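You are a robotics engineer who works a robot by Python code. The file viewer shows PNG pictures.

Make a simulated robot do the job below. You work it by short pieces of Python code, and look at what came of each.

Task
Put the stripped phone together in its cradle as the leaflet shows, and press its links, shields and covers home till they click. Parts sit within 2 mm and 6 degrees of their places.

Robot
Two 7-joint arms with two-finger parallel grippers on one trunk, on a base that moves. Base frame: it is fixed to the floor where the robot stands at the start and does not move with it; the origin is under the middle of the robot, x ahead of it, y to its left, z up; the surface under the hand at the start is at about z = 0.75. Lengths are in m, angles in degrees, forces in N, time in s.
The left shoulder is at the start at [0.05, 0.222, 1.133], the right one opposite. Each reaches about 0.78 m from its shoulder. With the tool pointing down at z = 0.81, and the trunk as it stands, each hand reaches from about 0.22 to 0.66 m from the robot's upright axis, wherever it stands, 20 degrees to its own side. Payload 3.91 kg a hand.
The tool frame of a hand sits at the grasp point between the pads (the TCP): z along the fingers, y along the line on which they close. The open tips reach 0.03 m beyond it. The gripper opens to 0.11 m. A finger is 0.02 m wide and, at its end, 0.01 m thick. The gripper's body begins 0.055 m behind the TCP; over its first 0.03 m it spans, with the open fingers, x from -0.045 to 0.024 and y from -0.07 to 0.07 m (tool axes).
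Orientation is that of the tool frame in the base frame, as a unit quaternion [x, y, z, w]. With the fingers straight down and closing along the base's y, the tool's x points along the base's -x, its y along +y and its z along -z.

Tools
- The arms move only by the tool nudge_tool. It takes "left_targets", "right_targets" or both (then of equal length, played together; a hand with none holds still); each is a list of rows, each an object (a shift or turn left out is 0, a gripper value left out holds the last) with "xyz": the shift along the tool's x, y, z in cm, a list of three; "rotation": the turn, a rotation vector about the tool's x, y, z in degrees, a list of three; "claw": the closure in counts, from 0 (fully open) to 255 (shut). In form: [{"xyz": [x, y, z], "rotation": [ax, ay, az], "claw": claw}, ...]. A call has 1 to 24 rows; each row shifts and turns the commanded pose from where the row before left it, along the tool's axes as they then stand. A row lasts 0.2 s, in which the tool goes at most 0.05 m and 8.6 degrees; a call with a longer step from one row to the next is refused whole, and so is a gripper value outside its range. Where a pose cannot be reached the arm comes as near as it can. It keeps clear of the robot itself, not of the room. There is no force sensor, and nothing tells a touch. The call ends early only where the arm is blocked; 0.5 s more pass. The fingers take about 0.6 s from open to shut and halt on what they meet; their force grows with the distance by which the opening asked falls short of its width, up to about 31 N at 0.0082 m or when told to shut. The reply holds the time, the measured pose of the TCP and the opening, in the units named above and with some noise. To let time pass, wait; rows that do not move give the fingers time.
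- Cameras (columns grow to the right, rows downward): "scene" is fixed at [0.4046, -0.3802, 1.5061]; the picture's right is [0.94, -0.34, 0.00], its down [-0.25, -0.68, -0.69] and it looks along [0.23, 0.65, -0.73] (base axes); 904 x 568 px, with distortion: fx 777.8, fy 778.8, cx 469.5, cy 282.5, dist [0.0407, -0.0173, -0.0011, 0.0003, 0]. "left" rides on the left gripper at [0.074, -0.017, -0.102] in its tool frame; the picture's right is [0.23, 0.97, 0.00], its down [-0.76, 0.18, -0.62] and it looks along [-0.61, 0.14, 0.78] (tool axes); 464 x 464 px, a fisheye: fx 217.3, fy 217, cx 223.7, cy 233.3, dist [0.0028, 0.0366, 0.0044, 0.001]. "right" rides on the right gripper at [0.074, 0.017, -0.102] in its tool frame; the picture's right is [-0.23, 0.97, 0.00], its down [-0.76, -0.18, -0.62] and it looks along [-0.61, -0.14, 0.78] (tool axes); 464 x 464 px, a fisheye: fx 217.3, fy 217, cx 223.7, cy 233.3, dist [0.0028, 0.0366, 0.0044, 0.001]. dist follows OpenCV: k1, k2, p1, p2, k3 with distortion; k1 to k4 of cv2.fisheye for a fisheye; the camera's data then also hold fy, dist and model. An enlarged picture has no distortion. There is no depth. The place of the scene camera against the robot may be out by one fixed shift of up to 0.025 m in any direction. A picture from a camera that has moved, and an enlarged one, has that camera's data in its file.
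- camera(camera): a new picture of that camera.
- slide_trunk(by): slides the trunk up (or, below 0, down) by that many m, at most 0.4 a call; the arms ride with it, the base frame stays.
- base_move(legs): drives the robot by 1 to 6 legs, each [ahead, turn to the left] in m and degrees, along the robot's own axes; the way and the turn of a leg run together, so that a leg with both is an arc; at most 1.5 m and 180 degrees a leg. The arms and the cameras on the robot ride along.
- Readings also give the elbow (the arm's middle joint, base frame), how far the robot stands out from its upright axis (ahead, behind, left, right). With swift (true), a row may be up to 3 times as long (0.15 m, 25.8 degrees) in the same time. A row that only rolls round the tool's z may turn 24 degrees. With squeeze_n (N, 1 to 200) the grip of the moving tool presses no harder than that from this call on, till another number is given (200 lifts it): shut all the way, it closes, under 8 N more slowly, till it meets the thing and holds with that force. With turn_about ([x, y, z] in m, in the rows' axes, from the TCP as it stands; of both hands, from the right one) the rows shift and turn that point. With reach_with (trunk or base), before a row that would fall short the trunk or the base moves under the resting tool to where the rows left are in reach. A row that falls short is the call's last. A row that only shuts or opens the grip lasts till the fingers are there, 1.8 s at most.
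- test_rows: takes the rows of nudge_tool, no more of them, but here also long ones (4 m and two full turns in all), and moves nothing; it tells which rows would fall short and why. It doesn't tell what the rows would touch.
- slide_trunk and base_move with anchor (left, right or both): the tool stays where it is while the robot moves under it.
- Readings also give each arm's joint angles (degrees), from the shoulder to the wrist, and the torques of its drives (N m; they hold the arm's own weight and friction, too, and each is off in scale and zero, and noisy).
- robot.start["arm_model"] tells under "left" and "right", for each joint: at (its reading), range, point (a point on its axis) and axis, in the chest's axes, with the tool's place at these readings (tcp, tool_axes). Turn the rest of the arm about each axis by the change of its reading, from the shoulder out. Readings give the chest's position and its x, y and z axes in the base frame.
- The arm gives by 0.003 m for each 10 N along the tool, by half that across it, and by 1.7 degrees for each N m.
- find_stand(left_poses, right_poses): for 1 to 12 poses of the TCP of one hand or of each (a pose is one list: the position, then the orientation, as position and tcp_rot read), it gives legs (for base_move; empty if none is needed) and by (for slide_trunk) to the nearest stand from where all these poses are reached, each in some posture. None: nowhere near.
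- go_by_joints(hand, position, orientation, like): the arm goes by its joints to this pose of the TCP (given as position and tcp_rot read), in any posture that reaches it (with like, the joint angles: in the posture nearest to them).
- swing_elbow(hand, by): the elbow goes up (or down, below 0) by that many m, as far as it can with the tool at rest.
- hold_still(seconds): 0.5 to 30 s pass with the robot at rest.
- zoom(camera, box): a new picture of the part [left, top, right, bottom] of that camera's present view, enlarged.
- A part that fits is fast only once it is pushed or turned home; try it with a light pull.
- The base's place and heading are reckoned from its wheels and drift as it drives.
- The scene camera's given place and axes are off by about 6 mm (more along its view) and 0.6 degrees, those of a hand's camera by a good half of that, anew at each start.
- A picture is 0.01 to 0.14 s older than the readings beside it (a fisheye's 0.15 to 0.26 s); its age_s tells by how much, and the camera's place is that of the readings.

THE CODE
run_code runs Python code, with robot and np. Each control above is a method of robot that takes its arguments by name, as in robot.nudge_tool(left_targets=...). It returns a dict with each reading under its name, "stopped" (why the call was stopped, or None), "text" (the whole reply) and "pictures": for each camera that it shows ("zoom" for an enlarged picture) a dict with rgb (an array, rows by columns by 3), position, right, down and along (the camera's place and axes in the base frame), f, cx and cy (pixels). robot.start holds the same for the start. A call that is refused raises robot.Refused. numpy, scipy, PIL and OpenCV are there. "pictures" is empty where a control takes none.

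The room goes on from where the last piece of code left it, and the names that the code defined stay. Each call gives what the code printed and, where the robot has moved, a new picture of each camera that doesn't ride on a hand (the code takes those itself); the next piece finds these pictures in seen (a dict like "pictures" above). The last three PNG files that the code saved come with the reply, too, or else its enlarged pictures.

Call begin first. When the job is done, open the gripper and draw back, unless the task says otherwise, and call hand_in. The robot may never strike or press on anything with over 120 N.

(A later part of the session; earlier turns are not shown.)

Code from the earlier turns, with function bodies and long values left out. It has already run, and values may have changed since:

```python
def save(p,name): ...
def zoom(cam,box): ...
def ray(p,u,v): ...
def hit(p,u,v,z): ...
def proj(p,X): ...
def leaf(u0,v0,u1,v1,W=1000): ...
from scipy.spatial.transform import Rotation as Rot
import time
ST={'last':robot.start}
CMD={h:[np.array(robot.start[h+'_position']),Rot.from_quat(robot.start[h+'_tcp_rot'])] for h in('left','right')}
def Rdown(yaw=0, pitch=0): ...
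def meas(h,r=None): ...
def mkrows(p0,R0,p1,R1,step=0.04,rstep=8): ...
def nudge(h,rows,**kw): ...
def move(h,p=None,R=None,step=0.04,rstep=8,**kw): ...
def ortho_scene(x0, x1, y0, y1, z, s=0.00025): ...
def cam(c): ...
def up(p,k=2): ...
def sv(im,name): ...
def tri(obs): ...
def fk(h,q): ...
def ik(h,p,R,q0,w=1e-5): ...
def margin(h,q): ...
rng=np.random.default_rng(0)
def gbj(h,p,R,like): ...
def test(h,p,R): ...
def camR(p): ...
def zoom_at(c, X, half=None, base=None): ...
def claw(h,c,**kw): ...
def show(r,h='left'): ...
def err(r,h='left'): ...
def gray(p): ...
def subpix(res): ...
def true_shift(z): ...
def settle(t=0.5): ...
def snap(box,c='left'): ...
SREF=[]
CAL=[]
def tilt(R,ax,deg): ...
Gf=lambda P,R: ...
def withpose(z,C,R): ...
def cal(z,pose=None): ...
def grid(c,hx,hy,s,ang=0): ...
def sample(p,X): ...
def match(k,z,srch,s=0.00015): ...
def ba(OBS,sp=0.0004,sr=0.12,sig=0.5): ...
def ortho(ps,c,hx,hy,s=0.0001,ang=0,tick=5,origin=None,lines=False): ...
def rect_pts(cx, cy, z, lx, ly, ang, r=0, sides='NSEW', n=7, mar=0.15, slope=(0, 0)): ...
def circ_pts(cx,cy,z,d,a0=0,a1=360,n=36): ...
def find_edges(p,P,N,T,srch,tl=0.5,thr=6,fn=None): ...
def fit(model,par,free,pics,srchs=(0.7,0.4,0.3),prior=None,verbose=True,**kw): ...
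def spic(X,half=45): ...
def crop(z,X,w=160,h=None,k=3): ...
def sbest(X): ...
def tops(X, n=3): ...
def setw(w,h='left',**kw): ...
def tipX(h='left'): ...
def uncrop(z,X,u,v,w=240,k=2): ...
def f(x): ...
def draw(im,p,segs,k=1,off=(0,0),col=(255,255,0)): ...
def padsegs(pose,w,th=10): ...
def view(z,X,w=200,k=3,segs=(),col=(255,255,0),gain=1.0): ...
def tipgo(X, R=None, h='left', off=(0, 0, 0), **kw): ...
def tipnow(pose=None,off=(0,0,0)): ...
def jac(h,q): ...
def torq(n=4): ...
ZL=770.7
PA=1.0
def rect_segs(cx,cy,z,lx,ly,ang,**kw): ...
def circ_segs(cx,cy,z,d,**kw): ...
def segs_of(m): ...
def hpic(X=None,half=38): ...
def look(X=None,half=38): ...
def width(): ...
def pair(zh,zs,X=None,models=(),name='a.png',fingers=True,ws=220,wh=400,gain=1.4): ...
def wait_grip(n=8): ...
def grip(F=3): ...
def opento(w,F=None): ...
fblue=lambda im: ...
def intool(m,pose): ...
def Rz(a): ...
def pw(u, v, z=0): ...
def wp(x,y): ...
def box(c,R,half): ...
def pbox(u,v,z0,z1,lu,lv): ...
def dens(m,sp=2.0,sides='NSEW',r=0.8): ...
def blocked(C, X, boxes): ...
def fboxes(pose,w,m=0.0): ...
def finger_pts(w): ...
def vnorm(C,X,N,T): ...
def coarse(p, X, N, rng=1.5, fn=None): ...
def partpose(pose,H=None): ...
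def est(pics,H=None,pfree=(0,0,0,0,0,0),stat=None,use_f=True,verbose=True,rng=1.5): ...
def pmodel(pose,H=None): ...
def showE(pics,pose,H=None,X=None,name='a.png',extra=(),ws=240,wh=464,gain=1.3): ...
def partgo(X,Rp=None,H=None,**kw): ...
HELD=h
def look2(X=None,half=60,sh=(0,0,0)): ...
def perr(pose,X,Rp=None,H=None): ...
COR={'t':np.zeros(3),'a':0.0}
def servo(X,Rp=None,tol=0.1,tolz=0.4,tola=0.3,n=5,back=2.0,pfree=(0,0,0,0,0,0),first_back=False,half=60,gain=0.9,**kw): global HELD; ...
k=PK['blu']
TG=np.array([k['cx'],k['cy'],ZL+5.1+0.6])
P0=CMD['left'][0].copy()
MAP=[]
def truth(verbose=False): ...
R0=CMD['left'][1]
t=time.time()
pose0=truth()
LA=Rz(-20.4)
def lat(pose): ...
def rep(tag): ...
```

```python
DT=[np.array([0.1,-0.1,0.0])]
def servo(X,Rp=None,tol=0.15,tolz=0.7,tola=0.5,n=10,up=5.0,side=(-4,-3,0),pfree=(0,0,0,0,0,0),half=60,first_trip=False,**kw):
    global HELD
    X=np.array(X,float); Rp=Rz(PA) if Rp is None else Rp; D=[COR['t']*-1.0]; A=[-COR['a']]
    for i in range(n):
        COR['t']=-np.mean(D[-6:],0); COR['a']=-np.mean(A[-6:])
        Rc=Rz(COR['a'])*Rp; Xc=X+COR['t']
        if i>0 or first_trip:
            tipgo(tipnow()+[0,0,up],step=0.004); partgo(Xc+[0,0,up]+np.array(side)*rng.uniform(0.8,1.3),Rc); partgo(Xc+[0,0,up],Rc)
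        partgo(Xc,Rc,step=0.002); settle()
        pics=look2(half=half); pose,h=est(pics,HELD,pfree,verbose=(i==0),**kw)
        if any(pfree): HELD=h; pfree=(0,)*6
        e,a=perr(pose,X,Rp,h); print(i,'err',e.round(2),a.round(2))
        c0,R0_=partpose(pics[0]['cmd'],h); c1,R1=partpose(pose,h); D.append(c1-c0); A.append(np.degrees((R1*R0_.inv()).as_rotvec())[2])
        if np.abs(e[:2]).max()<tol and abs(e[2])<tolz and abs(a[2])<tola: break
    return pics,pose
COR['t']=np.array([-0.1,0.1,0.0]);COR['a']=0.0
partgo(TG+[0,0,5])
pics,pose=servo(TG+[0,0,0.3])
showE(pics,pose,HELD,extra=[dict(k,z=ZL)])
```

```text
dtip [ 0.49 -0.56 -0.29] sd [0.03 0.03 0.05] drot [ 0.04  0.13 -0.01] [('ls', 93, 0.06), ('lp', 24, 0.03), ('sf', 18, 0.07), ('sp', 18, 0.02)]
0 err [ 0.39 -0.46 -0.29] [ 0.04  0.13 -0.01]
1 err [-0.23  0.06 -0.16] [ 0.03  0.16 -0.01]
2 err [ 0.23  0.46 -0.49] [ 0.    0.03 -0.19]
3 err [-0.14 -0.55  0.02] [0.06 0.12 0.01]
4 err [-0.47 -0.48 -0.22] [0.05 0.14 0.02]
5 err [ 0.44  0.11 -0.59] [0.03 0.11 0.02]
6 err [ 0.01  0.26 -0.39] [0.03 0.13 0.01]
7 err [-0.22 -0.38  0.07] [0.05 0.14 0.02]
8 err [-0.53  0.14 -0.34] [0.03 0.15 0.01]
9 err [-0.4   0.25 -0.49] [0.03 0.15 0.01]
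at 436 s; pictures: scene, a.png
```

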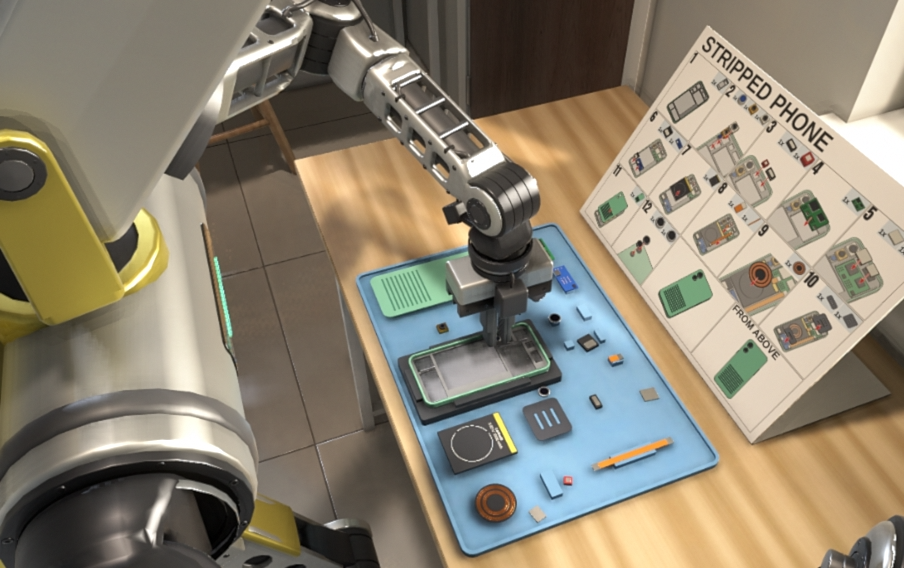

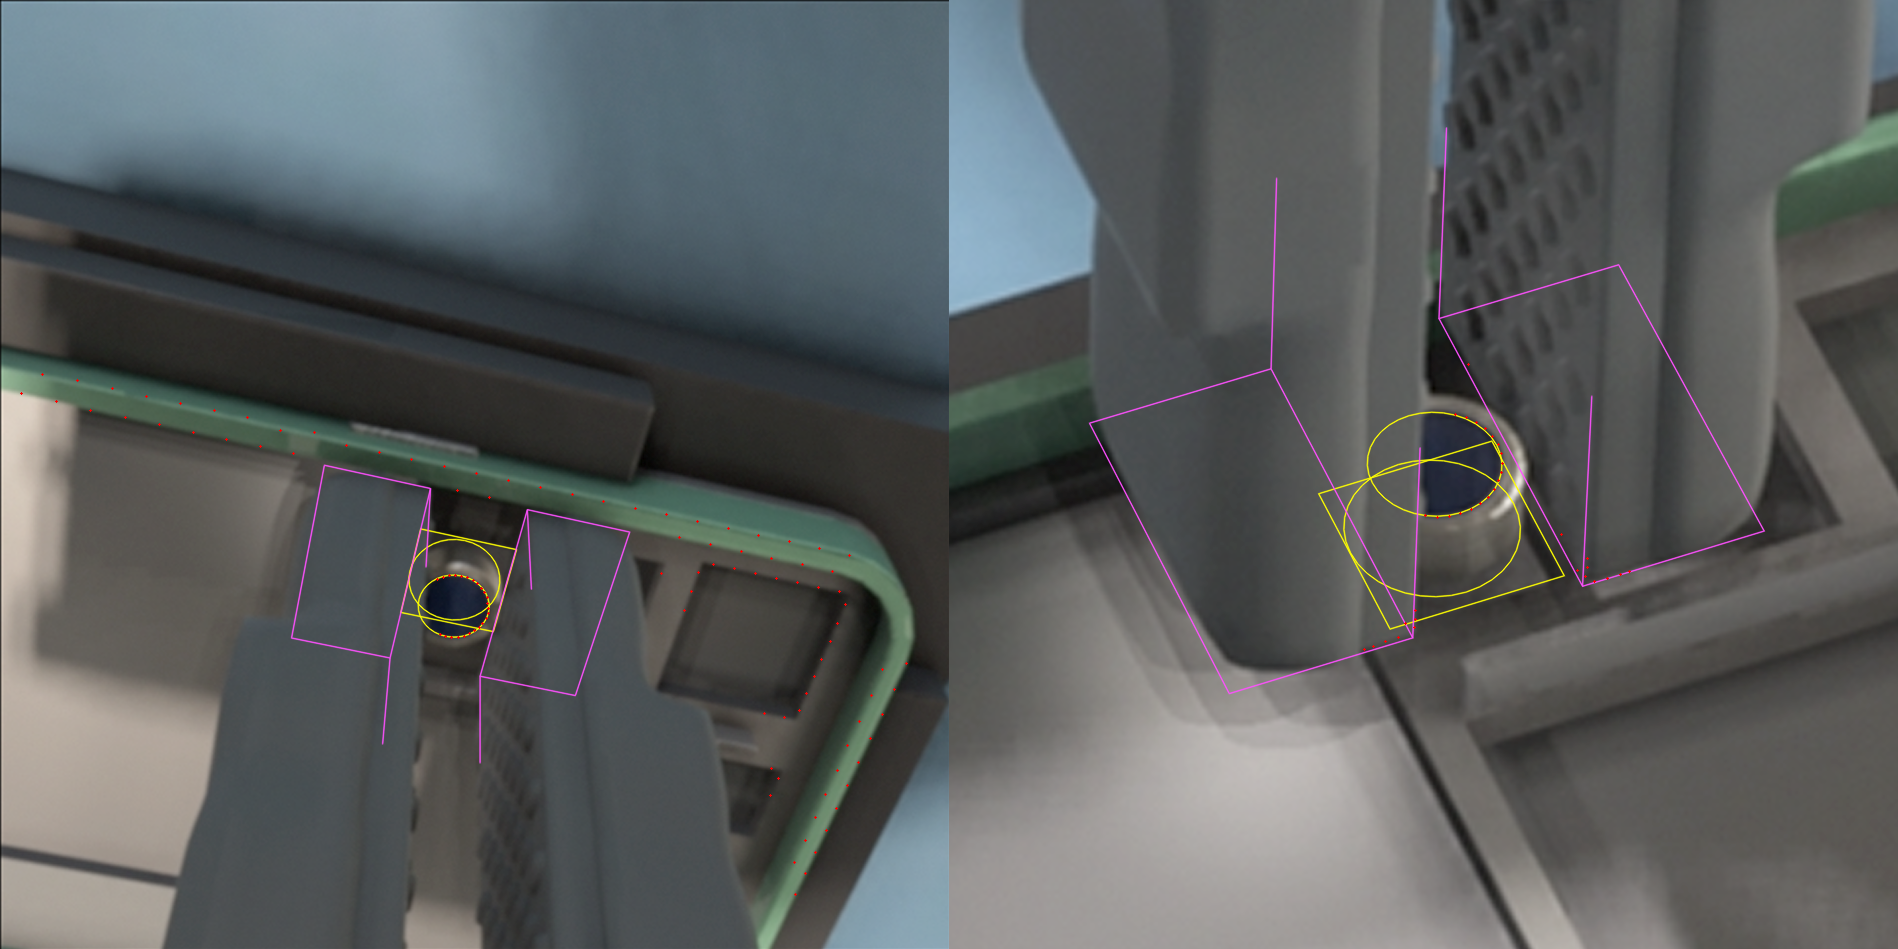

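```python
tipgo(tipnow()+[0,0,8]); 
for up_,step in ((12,0.04),(30,0.04)):
    for i in range(6):
        d=np.r_[rng.uniform(-1,1,2),0]/1000
        move('left',P0+d+[-0.004,-0.003,up_/1000]); move('left',P0+d+[0,0,up_/1000]); move('left',P0+d,step=step); r=settle(); pose=truth()
        print(up_,LA.inv().apply(d*1000).round(2),'->',lat(pose).round(2),'diff',(lat(pose)-LA.inv().apply(d*1000)).round(2),r['chest position'])
sv(np.zeros((8,8,3),np.uint8),'a.png')
```

```text
12 [-0.69 -0.49  0.  ] -> [-0.94 -0.51 -1.3 ] diff [-0.25 -0.02 -1.3 ] [0.2455, 0.0009, 1.1368]
12 [-0.78 -0.34  0.  ] -> [-0.65 -0.44 -1.89] diff [ 0.13 -0.1  -1.89] [0.2455, 0.0009, 1.1368]
12 [-0.08 -0.19  0.  ] -> [-0.47 -0.61 -1.74] diff [-0.39 -0.42 -1.74] [0.2455, 0.0009, 1.1368]
12 [ 0.42 -0.65  0.  ] -> [ 0.66 -0.53 -1.48] diff [ 0.23  0.12 -1.48] [0.2455, 0.0009, 1.1368]
12 [0.68 0.65 0.  ] -> [ 1.27  0.64 -0.89] diff [ 0.59 -0.01 -0.89] [0.2474, -0.0001, 1.1371]
12 [0.33 0.97 0.  ] -> [ 0.24  1.12 -0.67] diff [-0.09  0.15 -0.67] [0.2474, -0.0001, 1.1371]
30 [ 0.48 -0.8   0.  ] -> [ 0.39 -1.82 -1.7 ] diff [-0.09 -1.02 -1.7 ] [0.2456, 0.0007, 1.1373]
30 [0.35 0.28 0.  ] -> [ 0.62  0.45 -1.78] diff [ 0.27  0.17 -1.78] [0.2455, 0.0006, 1.1373]
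30 [0.59 0.29 0.  ] -> [ 1.95  0.51 -1.  ] diff [ 1.36  0.23 -1.  ] [0.2467, -0.0003, 1.1357]
30 [0.24 1.15 0.  ] -> [ 1.07  0.36 -1.42] diff [ 0.83 -0.79 -1.42] [0.2468, -0.0004, 1.1357]
30 [-0.05 -0.72  0.  ] -> [ 0.58 -1.1  -1.12] diff [ 0.63 -0.38 -1.12] [0.2468, 0.0011, 1.134]
30 [-0.38  0.4   0.  ] -> [ 1.26 -0.36 -1.19] diff [ 1.64 -0.76 -1.19] [0.2462, -0.0004, 1.1321]
at 464 s; pictures: scene, a.png
```

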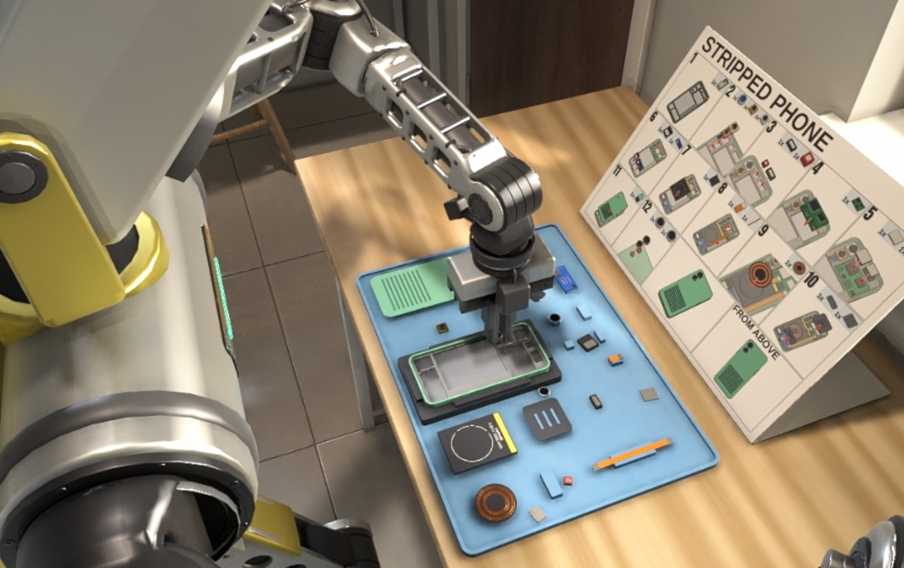

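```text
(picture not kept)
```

```python
def rep(tag):
    r=settle(); pose=truth(True); print(tag,LA.inv().apply(tipnow(pose)-tipnow()).round(2),((np.array(r['left_position'])-CMD['left'][0])*1000).round(1),r['left_joint angles'],r['chest position'],r['time_s'])
rep('now'); robot.hold_still(seconds=5); rep('wait')
nudge('left',[{'xyz':[0,0,0]}]*10);rep('zeros')
for i in range(2):
    move('left',P0+[0,0,0.003],step=0.001);move('left',P0,step=0.001);rep('slow')
for i in range(2):
    move('left',P0+[0,0,0.03],step=0.005);move('left',P0,step=0.005);rep('mid')
sv(np.zeros((8,8,3),np.uint8),'a.png')
```

```text
dtip [ 1.11 -1.38 -1.21] sd [0.03 0.02 0.05] drot [ 0.04  0.12 -0.01] [('ls', 98, 0.05), ('lp', 24, 0.04), ('sf', 18, 0.09), ('sp', 19, 0.01)]
now [ 1.52 -0.9  -1.21] [ 0.8 -2.4 -1.1] [79.1, 46.6, -102.7, 111.7, 74.9, -74.1, -20.8] [0.2462, -0.0004, 1.1321] 464.5
  dtip [ 1.14 -1.38 -1.21] sd [0.03 0.02 0.05] drot [ 0.05  0.12 -0.02] [('ls', 98, 0.06), ('lp', 24, 0.04), ('sf', 18, 0.07), ('sp', 19, 0.03)]
wait [ 1.55 -0.89 -1.21] [ 0.8 -2.4 -1.1] [79.1, 46.6, -102.7, 111.7, 74.9, -74.1, -20.8] [0.2462, -0.0004, 1.1321] 470.0
  dtip [ 1.14 -1.38 -1.19] sd [0.03 0.02 0.05] drot [ 0.05  0.12 -0.02] [('ls', 98, 0.05), ('lp', 24, 0.04), ('sf', 18, 0.08), ('sp', 19, 0.04)]
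zeros [ 1.55 -0.89 -1.19] [ 0.8 -2.4 -1.1] [79.1, 46.6, -102.7, 111.7, 74.9, -74.1, -20.8] [0.2462, -0.0004, 1.1321] 472.6
  dtip [ 1.09 -0.87 -1.07] sd [0.04 0.02 0.05] drot [ 0.05  0.15 -0.03] [('ls', 97, 0.05), ('lp', 24, 0.04), ('sf', 18, 0.1), ('sp', 19, 0.05)]
slow [ 1.32 -0.43 -1.07] [ 0.5 -1.3 -2.2] [79.1, 46.6, -102.6, 111.7, 74.9, -74.2, -20.8] [0.2462, -0.0004, 1.1321] 475.3
  dtip [ 0.64 -0.47 -1.22] sd [0.03 0.02 0.05] drot [ 0.05  0.16 -0.04] [('ls', 99, 0.05), ('lp', 24, 0.03), ('sf', 18, 0.11), ('sp', 19, 0.04)]
slow [ 0.76 -0.22 -1.22] [ 0.6 -1.4 -1.3] [79.0, 46.7, -102.6, 111.8, 74.8, -74.2, -20.8] [0.2462, -0.0004, 1.1321] 478.0
  dtip [ 0.62 -0.34 -1.47] sd [0.04 0.03 0.05] drot [ 0.04  0.18 -0.04] [('ls', 99, 0.05), ('lp', 24, 0.04), ('sf', 18, 0.11), ('sp', 19, 0.05)]
mid [ 0.7  -0.1  -1.47] [ 1.  -0.  -2.3] [78.3, 46.8, -101.8, 111.8, 74.6, -74.6, -21.0] [0.2462, -0.0004, 1.1321] 482.1
  dtip [ 0.79 -0.5  -1.32] sd [0.04 0.02 0.05] drot [ 0.05  0.18 -0.04] [('ls', 98, 0.05), ('lp', 24, 0.04), ('sf', 18, 0.11), ('sp', 19, 0.04)]
mid [ 0.92 -0.19 -1.32] [ 1.5 -0.8 -1.7] [78.6, 46.6, -102.3, 111.7, 74.6, -74.3, -20.9] [0.2464, 0.0004, 1.1326] 486.1
at 486 s; pictures: scene, a.png
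```

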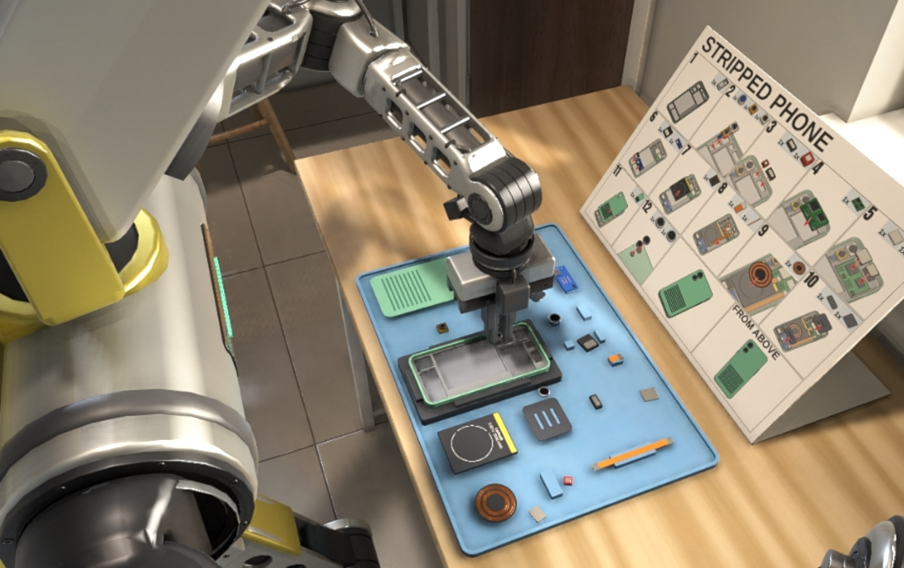

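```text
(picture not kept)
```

```python
def rawrows(rows):
    P,R=CMD['left']
    for r_ in rows:
        P=P+R.apply(np.array(r_.get('xyz',[0,0,0]))/100); R=R*Rot.from_rotvec(np.radians(r_.get('rotation',[0,0,0])))
    r=nudge('left',rows); CMD['left']=[P,R]; return r
def rep(tag):
    r=settle(); pose=truth(); print(tag,'abs',lat(pose).round(2),'diff',LA.inv().apply(tipnow(pose)-tipnow()).round(2),r['time_s'])
for i in range(4): rawrows([{'xyz':[0,0,-0.004]}]*24)
rep('0.04x96')
for i in range(2): rawrows([{'xyz':[0,0,-0.014]}]*24)
rep('0.14x48')
rawrows([{'xyz':[0,0,0.04]}]*24); rep('-0.4x24')
rawrows([{'xyz':[0,0,-0.14]}]*10); rep('1.4x10')
rawrows([{'xyz':[0,0,0.24]}]*5); rep('-2.4x5')
for i in range(5): rawrows([{'xyz':[0,0,-0.24]}])
rep('5 calls 2.4')
for i in range(8): rawrows([{'xyz':[0,0,0.14]}])
rep('8 calls -1.4')
sv(np.zeros((8,8,3),np.uint8),'a.png')
```

```text
0.04x96 abs [-0.79  1.25  2.92] diff [-0.79  1.25 -0.92] 506.2
0.14x48 abs [-0.35  0.29 11.33] diff [-0.35  0.29  0.77] 516.5
-0.4x24 abs [-0.06  0.6   0.41] diff [-0.06  0.6  -0.55] 521.9
1.4x10 abs [-0.9  -0.26 15.23] diff [-0.9  -0.26  0.27] 524.7
-2.4x5 abs [-0.69  0.94  3.5 ] diff [-0.69  0.94  0.54] 526.5
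5 calls 2.4 abs [-0.42  0.24 14.67] diff [-0.42  0.24 -0.29] 529.5
8 calls -1.4 abs [-0.42  0.64  3.16] diff [-0.42  0.64 -0.6 ] 534.0
at 534 s; pictures: scene, a.png
```

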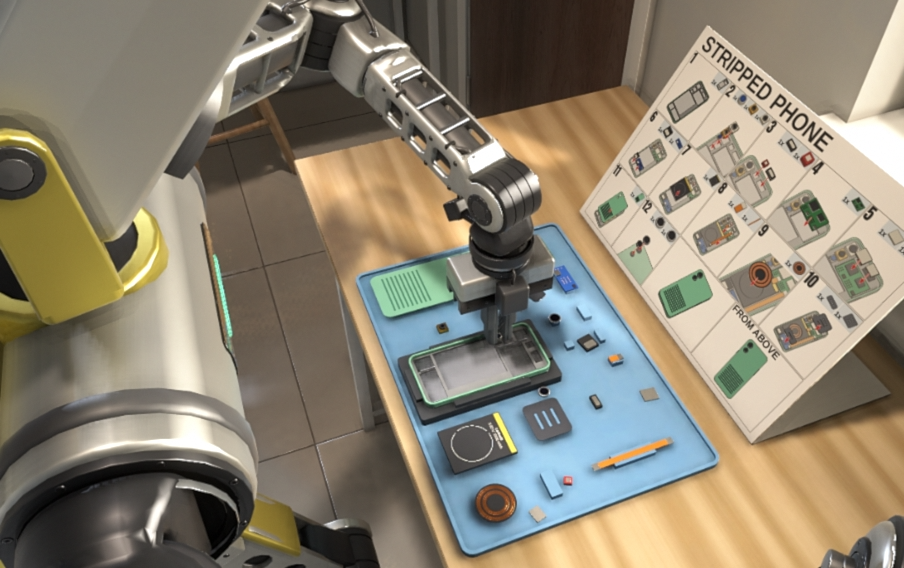

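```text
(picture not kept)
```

```python
def shift(d,step=0.002,da=0.0,H=None):
    # shift the commanded pose by d (mm, world) and turn it about the held part by da
    if da and H:
        c,R=partpose(CMD['left'],H); return partgo(c+d,Rz(da)*R,H,step=step)
    return tipgo(tipnow()+np.array(d,float),step=step)
def align(X,Rp=None,tol=0.16,tolz=0.6,tola=0.45,n=16,up=3.0,pfree=(0,0,0,0,0,0),half=60,tmax=420,ax=None,**kw):
    global HELD
    X=np.array(X,float); Rp=Rz(PA) if Rp is None else Rp; t0=time.time(); tol=np.ones(2)*tol; PR=Rz(PA).inv()
    for i in range(n):
        settle(); pics=look2(half=half); pose,h=est(pics,HELD,pfree,verbose=(i==0),**kw)
        if any(pfree): HELD=h; pfree=(0,)*6
        e,a=perr(pose,X,Rp,h); ep=PR.apply(e)
        ok=(np.abs(ep[:2])<tol).all() and abs(e[2])<tolz and abs(a[2])<tola
        print(i,'err',ep.round(2),a.round(2),'OK' if ok else '')
        if ok or i==n-1 or time.time()-t0>tmax: break
        nl=LA.apply(np.round(LA.inv().apply(e))); rs=PR.apply(e-nl)
        if abs(e[2])<tolz: nl[2]=0
        if (np.abs(rs[:2])<tol).all() and abs(a[2])<tola:
            shift(-nl)
        else:
            d=-e*0.8
            shift([0,0,up],0.001); shift([d[0],d[1],0]+np.r_[rng.uniform(-1,1,2),0]*0,0.0004,-a[2] if abs(a[2])>=tola*0.7 else 0,HELD); shift([0,0,d[2]-up],0.0006)
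    return pics,pose,ok
partgo(TG+[0,0,4],step=0.003); partgo(TG+[0,0,0.8],step=0.001)
t=time.time()
pics,pose,ok=align(TG+[0,0,0.3]); print(time.time()-t)
showE(pics,pose,HELD,extra=[dict(k,z=ZL)])
```

```text
dtip [-0.75  0.48 -2.39] sd [0.06 0.04 0.08] drot [0.04 0.07 0.01] [('ls', 81, 0.07), ('lp', 4, 0.11), ('sf', 9, 0.12), ('sp', 4, 0.09)]
0 err [-0.73  0.49 -1.89] [0.04 0.07 0.01] 
1 err [ 1.09 -0.62  0.36] [ 0.01  0.01 -0.  ] 
2 err [-2.08  0.87  1.79] [-0.01  0.04 -0.05] 
3 err [ 1.79 -0.48 -2.4 ] [-0.03 -0.02  0.09] 
4 err [ 0.24 -0.14  0.38] [ 0.01 -0.02 -0.06] 
5 err [ 0.22 -0.69 -0.65] [ 0.02 -0.08 -0.07] 
6 err [-0.8   1.03  1.86] [-0.    0.   -0.08] 
7 err [-0.43  0.29 -1.46] [0.03 0.04 0.01] 
8 err [ 0.57 -0.45  1.47] [ 0.03 -0.06 -0.09] 
9 err [-1.38 -0.29  0.34] [ 0.01  0.03 -0.06] 
10 err [-0.17  0.43  0.62] [ 0.04  0.01 -0.1 ] 
11 err [ 0.2  -0.86 -0.95] [ 0.05 -0.   -0.1 ] 
12 err [-0.42  0.3   0.57] [ 0.01  0.03 -0.06] 
13 err [ 0.48 -0.42 -1.43] [ 0.01 -0.   -0.09] 
14 err [-0.28  0.72  0.7 ] [ 0.01 -0.   -0.04] 
15 err [ 0.6  -0.21 -0.8 ] [ 0.05 -0.   -0.1 ] 
262.710369348526
at 588 s; pictures: scene, a.png
```

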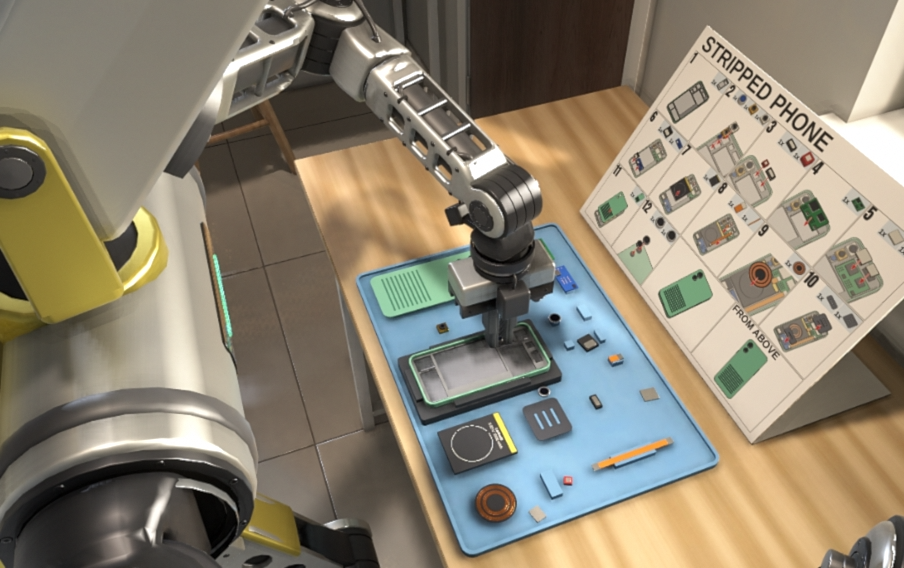

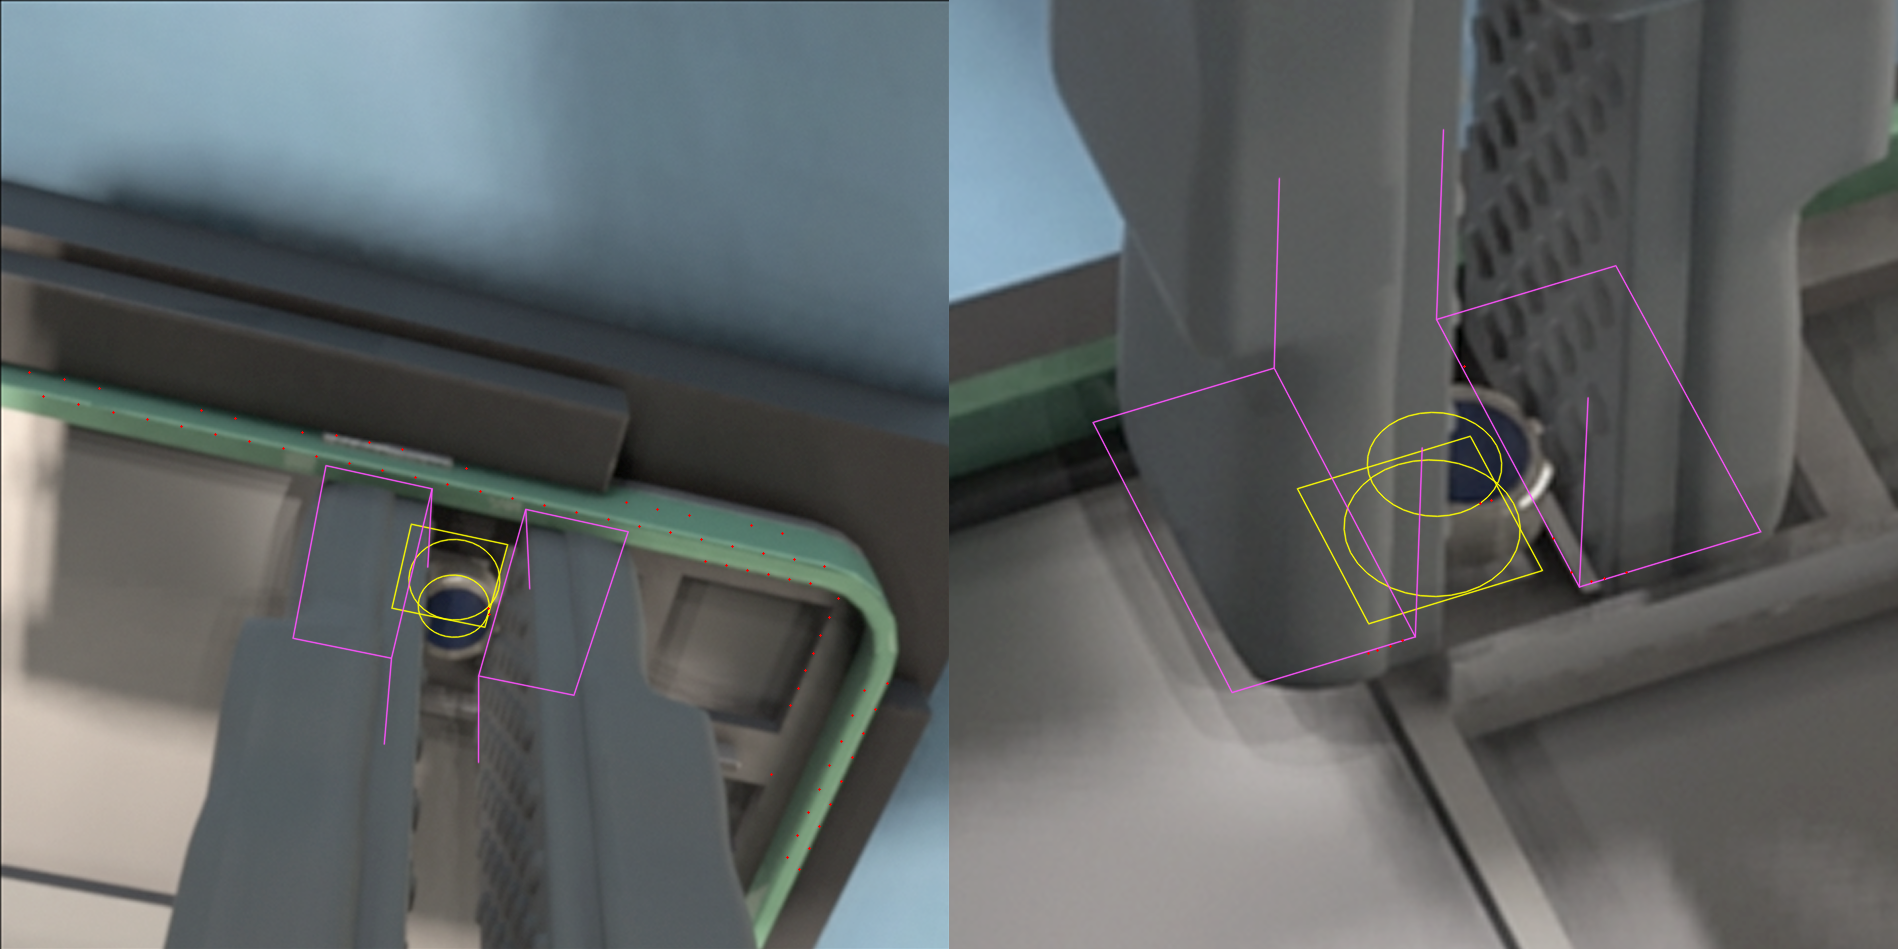

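```python
shift([0,0,8],0.002); r=settle(); print(r['left_width'],((np.array(r['left_position'])-CMD['left'][0])*1000).round(1))
pics=look2(); zh=hpic(); 
pose,_=est(pics+[zh],None,rng=3.5)
showE(pics+[zh],pose,HELD,extra=[dict(k,z=ZL)])
```

```text
0.0075 [ 2.   0.8 -5.6]
  dtip [ 0.53 -0.75 -3.56] sd [0.04 0.03 0.06] drot [ 0.04 -0.01 -0.02] [('ls', 68, 0.05), ('sf', 18, 0.07), ('ls', 39, 0.03)]
at 590 s; pictures: scene, a.png
```

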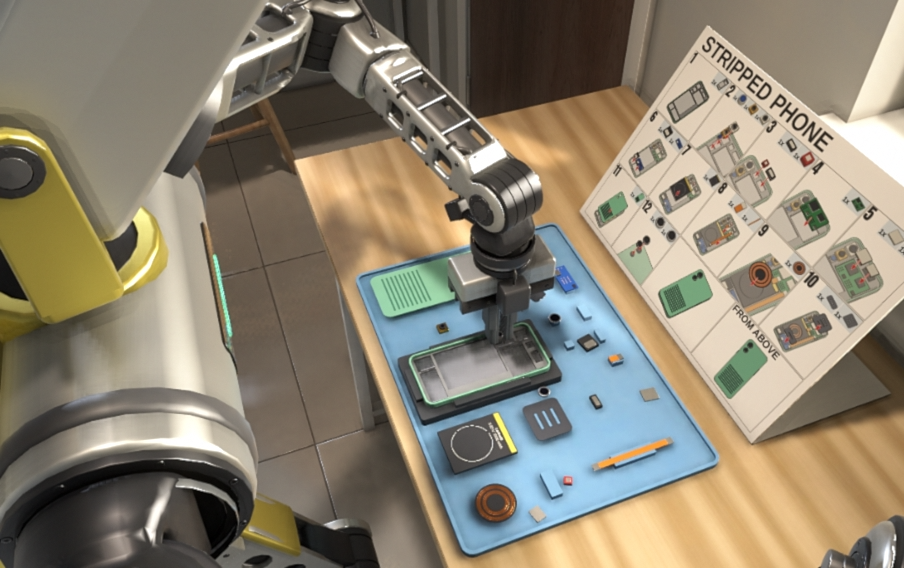

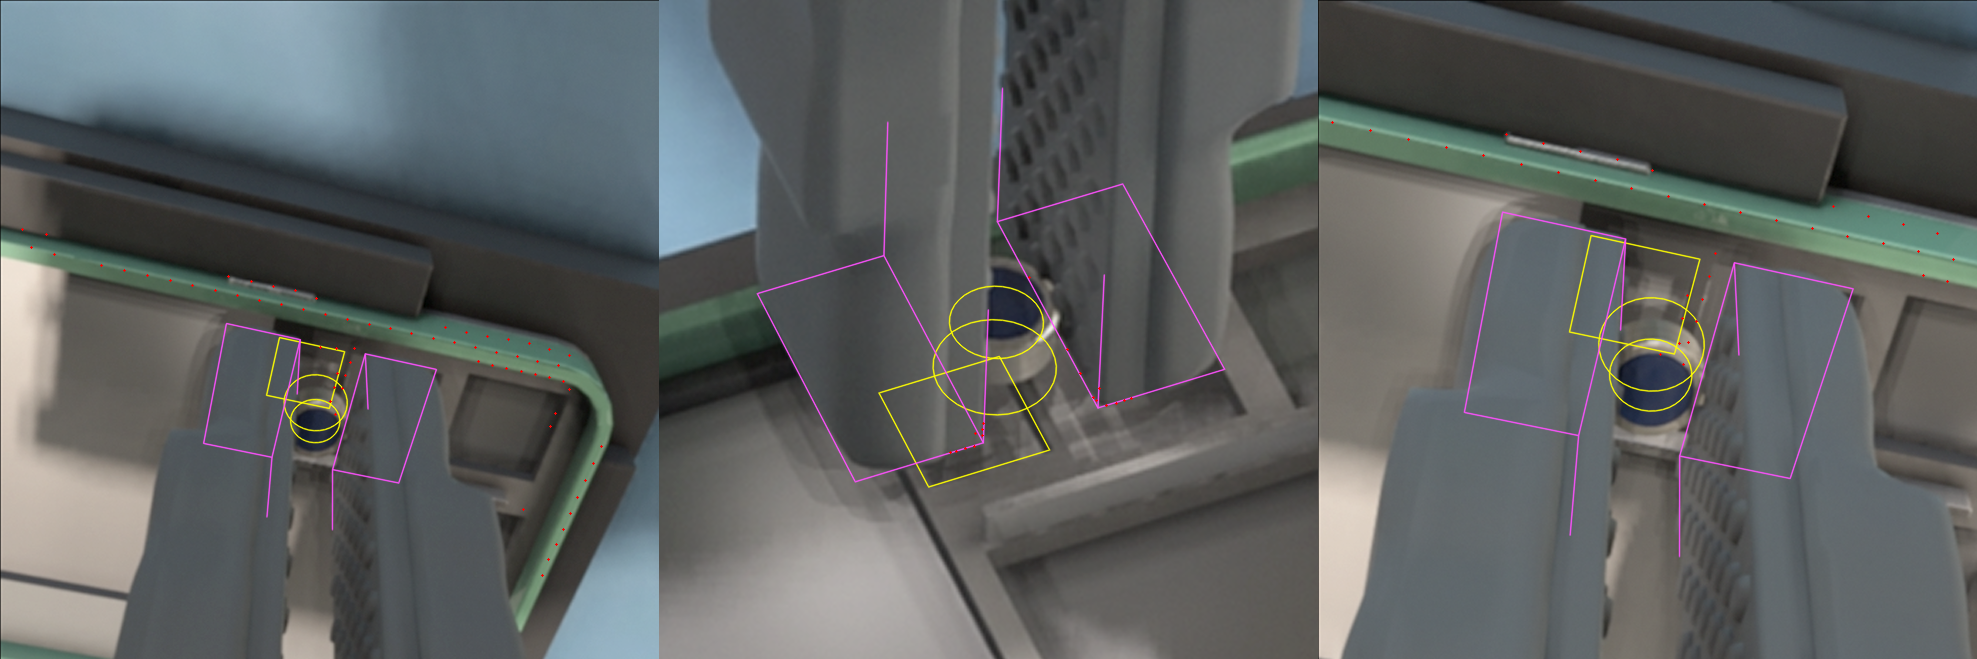

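```python
shift([0,0,12],0.02); settle()
def roff(r): return (np.array(r['left_position'])-CMD['left'][0])*1000
def block(tag,rowsA,rowsB,n=8):
    O=[]
    for i in range(n):
        O.append(roff(rawrows(rowsA))); O.append(roff(rawrows(rowsB)))
    O=np.array(O); print(tag,'first half',O[:n].mean(0).round(2),'second half',O[n:].mean(0).round(2),'sd',O.std(0).round(2),'up-down',(O[::2].mean(0)-O[1::2].mean(0)).round(2))
U=lambda mm,n:[{'xyz':[0,0,-mm/10/n]}]*n
block('single',U(3,1),U(-3,1),12)
block('single',U(3,1),U(-3,1),12)
block('3 up/5 down',U(3,3),U(-3,5),12)
block('single',U(3,1),U(-3,1),12)
block('12/12',U(3,12),U(-3,12),6)
block('single',U(3,1),U(-3,1),12)
```

```text
single first half [ 0.86  0.03 -5.19] second half [ 0.91 -0.09 -5.13] sd [0.65 0.63 0.67] up-down [-0.18 -0.63 -0.38]
single first half [ 0.55  0.04 -5.37] second half [ 0.4   0.42 -5.64] sd [0.52 0.54 0.72] up-down [-0.36  0.02  0.08]
3 up/5 down first half [ 0.97  0.07 -6.13] second half [ 0.41 -0.3  -5.68] sd [0.63 0.68 0.65] up-down [ 0.04  0.29 -0.2 ]
single first half [ 0.56  0.13 -5.34] second half [ 0.34  0.12 -5.57] sd [0.52 0.72 0.67] up-down [-0.21 -0.66 -0.67]
12/12 first half [ 0.7  -0.13 -5.67] second half [ 0.45 -0.3  -5.74] sd [0.64 0.62 0.81] up-down [ 0.25  0.13 -0.6 ]
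single first half [ 0.54  0.22 -5.72] second half [ 0.34  0.26 -5.84] sd [0.65 0.59 0.74] up-down [-0.52 -0.42 -0.5 ]
at 695 s; pictures: scene
```

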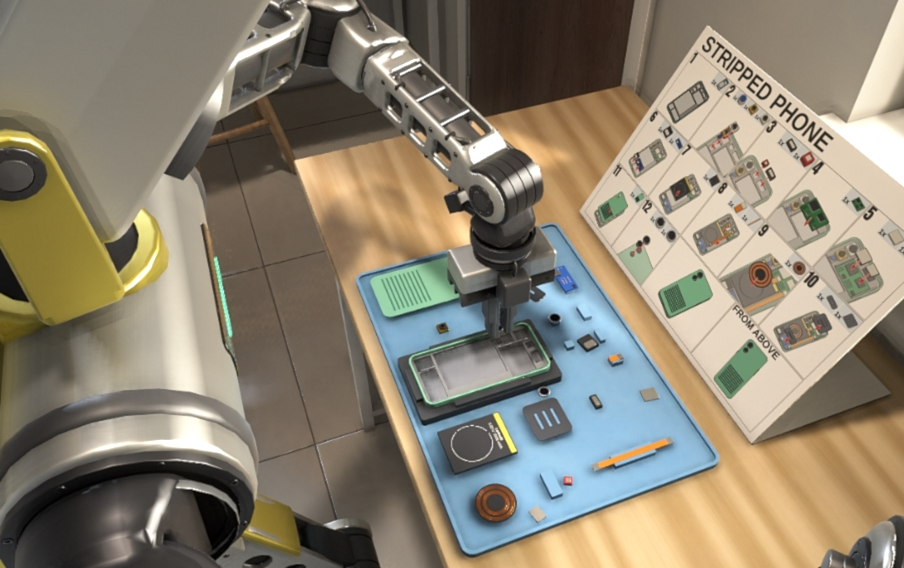

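```python
def probe(tag,n=8):
    O=[]
    for i in range(n):
        O.append(roff(rawrows(U(3,1)))); O.append(roff(rawrows(U(-3,1))))
    print(tag,np.mean(O,0).round(2),ST['last']['chest position'])
probe('new piece')
look2(); probe('pictures')
for i in range(6): shift([-4,-3,0],0.04); shift([4,3,0],0.04)
probe('side')
for i in range(4): shift([0,0,0],0.002,0.6,HELD); shift([0,0,0],0.002,-0.6,HELD)
probe('turn')
for i in range(2): rawrows([{'xyz':[0,0,-0.004]}]*24)
probe('tiny')
for i in range(4): shift([0,0,3],0.001); shift([0.7,-0.5,0],0.0004); shift([-0.7,0.5,-3],0.0006)
probe('align-like')
for i in range(3): shift([0,0,30],0.04); shift([0,0,-30],0.04)
probe('fast')
for i in range(3): shift([0,0,10],0.003); settle(); shift([0,0,-10],0.003); settle()
probe('settle')
```

```text
new piece [ 1.15 -0.05 -5.33] [0.2472, 0.0013, 1.1322]
pictures [ 0.54  0.06 -5.59] [0.2472, 0.0013, 1.1322]
side [ 0.52  0.06 -5.92] [0.2458, 0.0003, 1.1345]
turn [ 0.55  0.15 -5.61] [0.2458, 0.0003, 1.1345]
tiny [ 0.73  0.03 -7.5 ] [0.2463, -0.0001, 1.136]
align-like [ 0.55 -0.2  -7.  ] [0.2463, -0.0001, 1.136]
fast [ 0.47  0.27 -6.63] [0.2456, -0.0001, 1.1323]
settle [ 0.61  0.19 -6.85] [0.2456, -0.0001, 1.1318]
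at 806 s; pictures: scene, 1492_zoom.png, 1493_zoom.png
```

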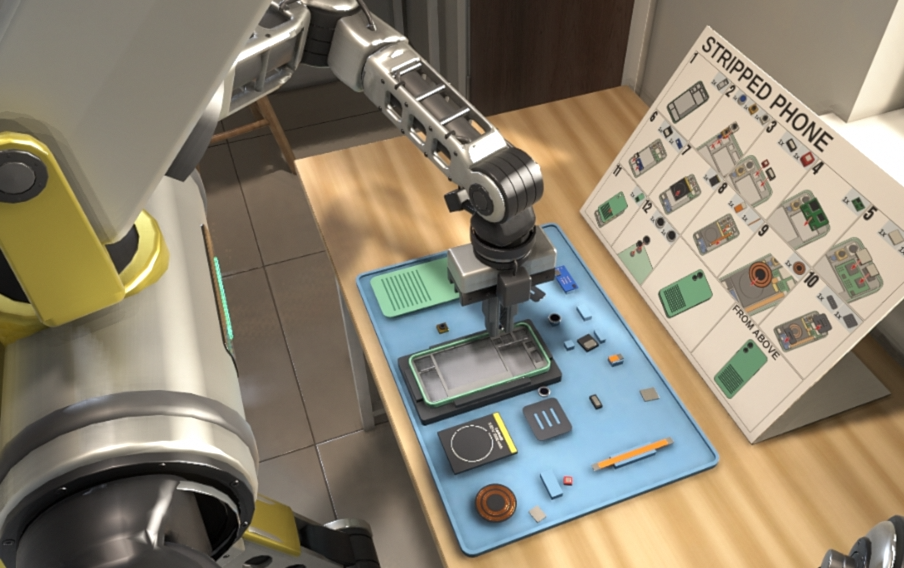

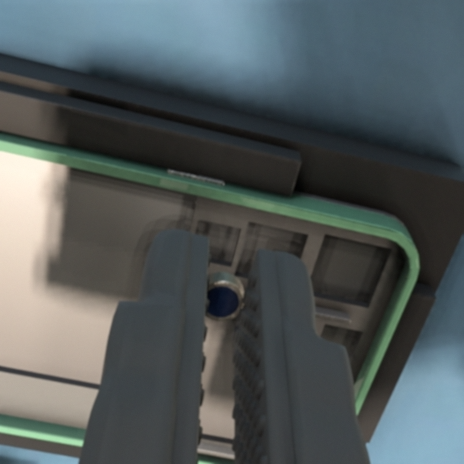

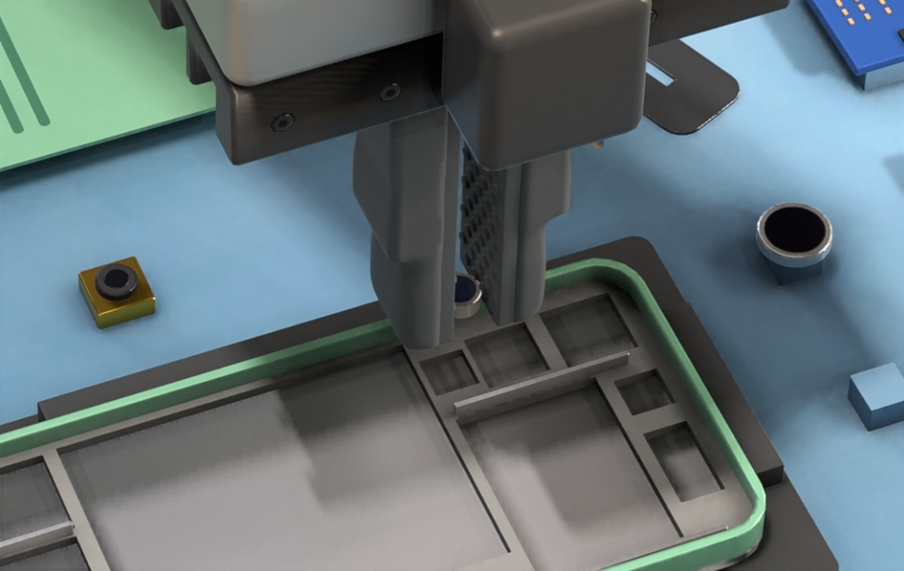

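```python
def mkrows(p0,R0,p1,R1,step=0.04,rstep=8):
    dR=(R0.inv()*R1).as_rotvec()
    n=int(max(1,np.ceil(np.linalg.norm(p1-p0)/step-1e-6),np.ceil(np.degrees(np.linalg.norm(dR))/rstep)))
    rows=[];P=p0.copy();R=R0
    for i in range(1,n+1):
        Pi=p0+(p1-p0)*i/n; Ri=R0*Rot.from_rotvec(dR*i/n)
        d=np.round(R.inv().apply(Pi-P)*100,2); a=np.round(np.degrees((R.inv()*Ri).as_rotvec()),1)
        rows.append({'xyz':d.tolist(),'rotation':a.tolist()})
        P=P+R.apply(d/100);R=R*Rot.from_rotvec(np.radians(a))
    return rows,P,R
RO=[]
def move(h,p=None,R=None,step=0.04,rstep=8,**kw):
    p0,R0=CMD[h]
    p1=p0 if p is None else np.array(p,float); R1=R0 if R is None else R
    rows,P,Rr=mkrows(p0,R0,p1,R1,step,rstep)
    for i in range(0,len(rows),24):
        r=nudge(h,rows[i:i+24],**kw)
        if r['stopped']:
            CMD[h]=list(meas(h)); print(r['text']); raise RuntimeError('stopped')
    CMD[h]=[P,Rr]
    if h=='left' and np.linalg.norm(P-p0)>0.0012: RO.append(np.r_[roff(r),np.degrees((meas(h)[1]*Rr.inv()).as_rotvec())])
    return r
CMD['left'][0]=CMD['left'][0]+np.array([0.6,0.15,-6.8])/1000
partgo(TG+[0,0,9],step=0.003); settle()
zh=hpic(); pics=look2()+[zh]
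H=dict(HELD,t=HELD['t']+[-0.7,0,-1.5])
pose,h=est(pics,H,(1,0.3,1,5,8,0))
showE(pics,pose,h,extra=[dict(k,z=ZL)])
```

```text
dtip [-0.09 -0.48 -0.11] sd [0.05 0.05 0.11] drot [0.17 0.11 0.05] [('ls', 111, 0.06), ('lp', 23, 0.04), ('sf', 9, 0.12), ('sp', 18, 0.09), ('ls', 54, 0.07), ('lp', 23, 0.02)]
  part in tool [-0.66 -0.03 -5.13] dR [-0.48 -0.05  0.  ] sd [0.07 0.04 0.12 1.84 1.05 0.  ]
at 808 s; pictures: scene, a.png
```

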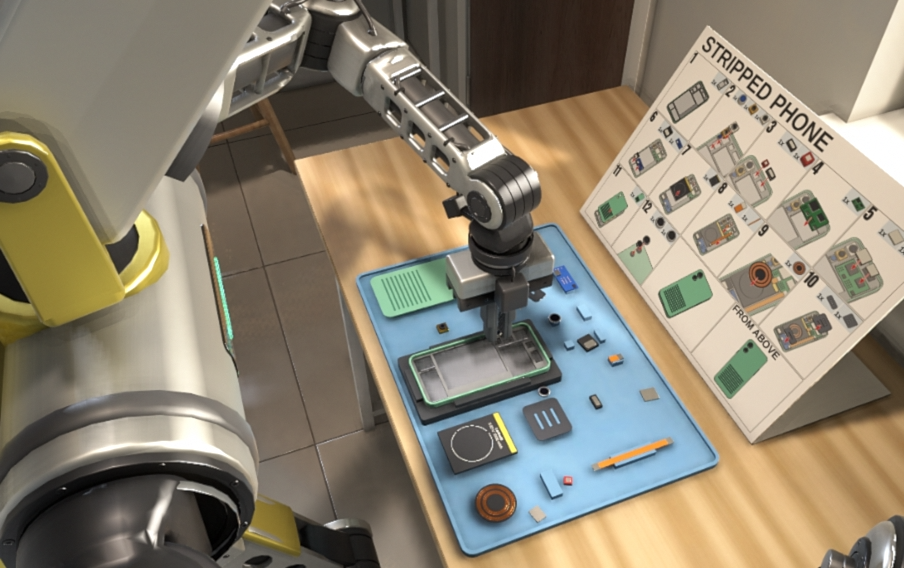

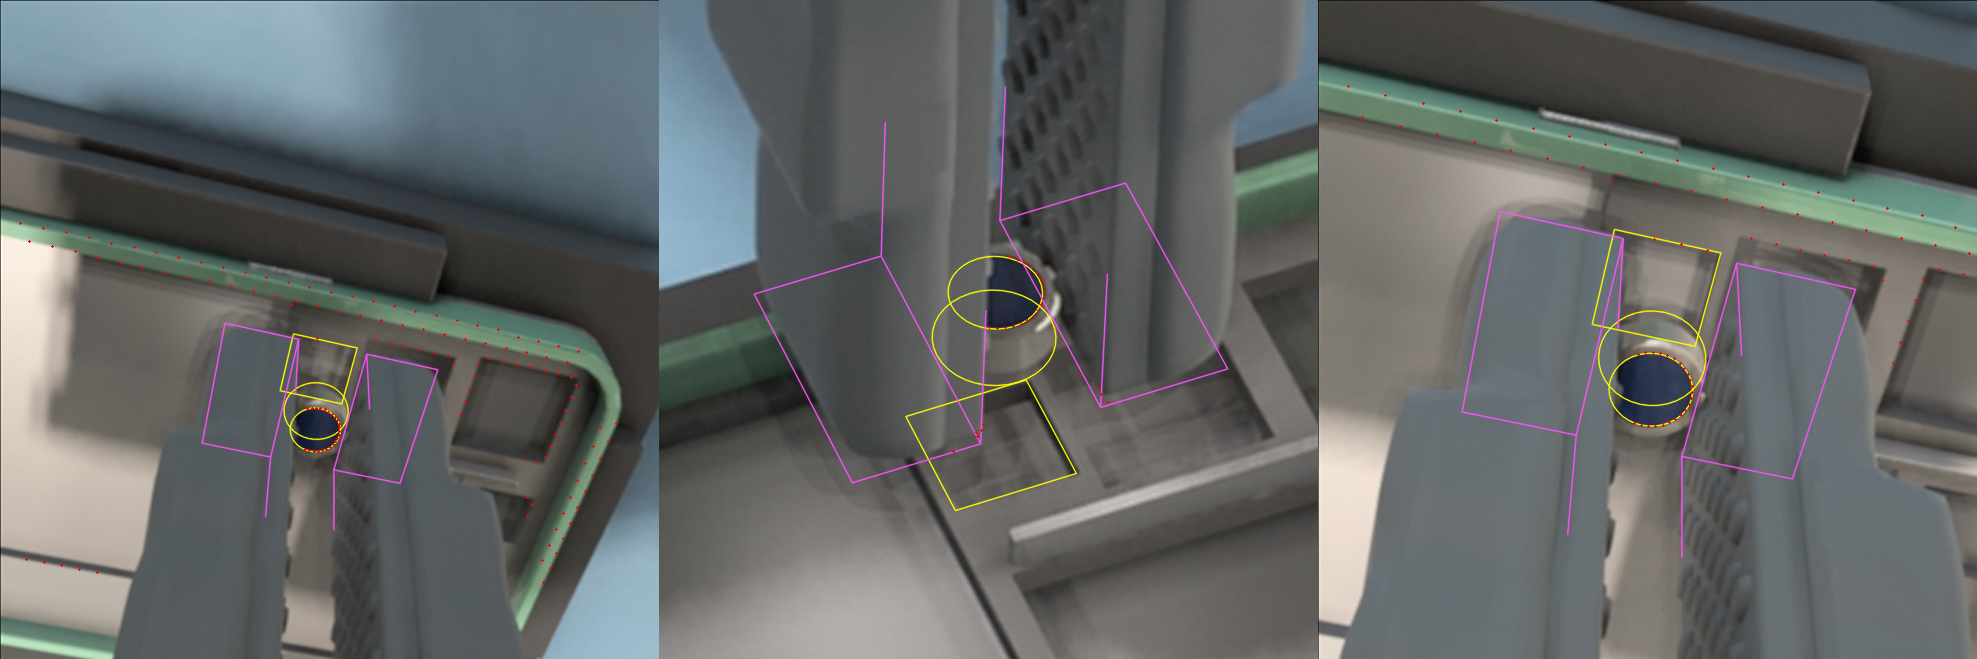

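```python
c=[0.597,0.152,0.7705]
ims=[ortho(SREF,c,0.098,0.06,0.0002)]+[ortho(CAL[i],c,0.098,0.06,0.0002) for i in (1,10)]
sv((255*(np.hstack(ims)/255.)**0.7).astype(np.uint8),'a.png')
```

```text
at 808 s; pictures: a.png
```

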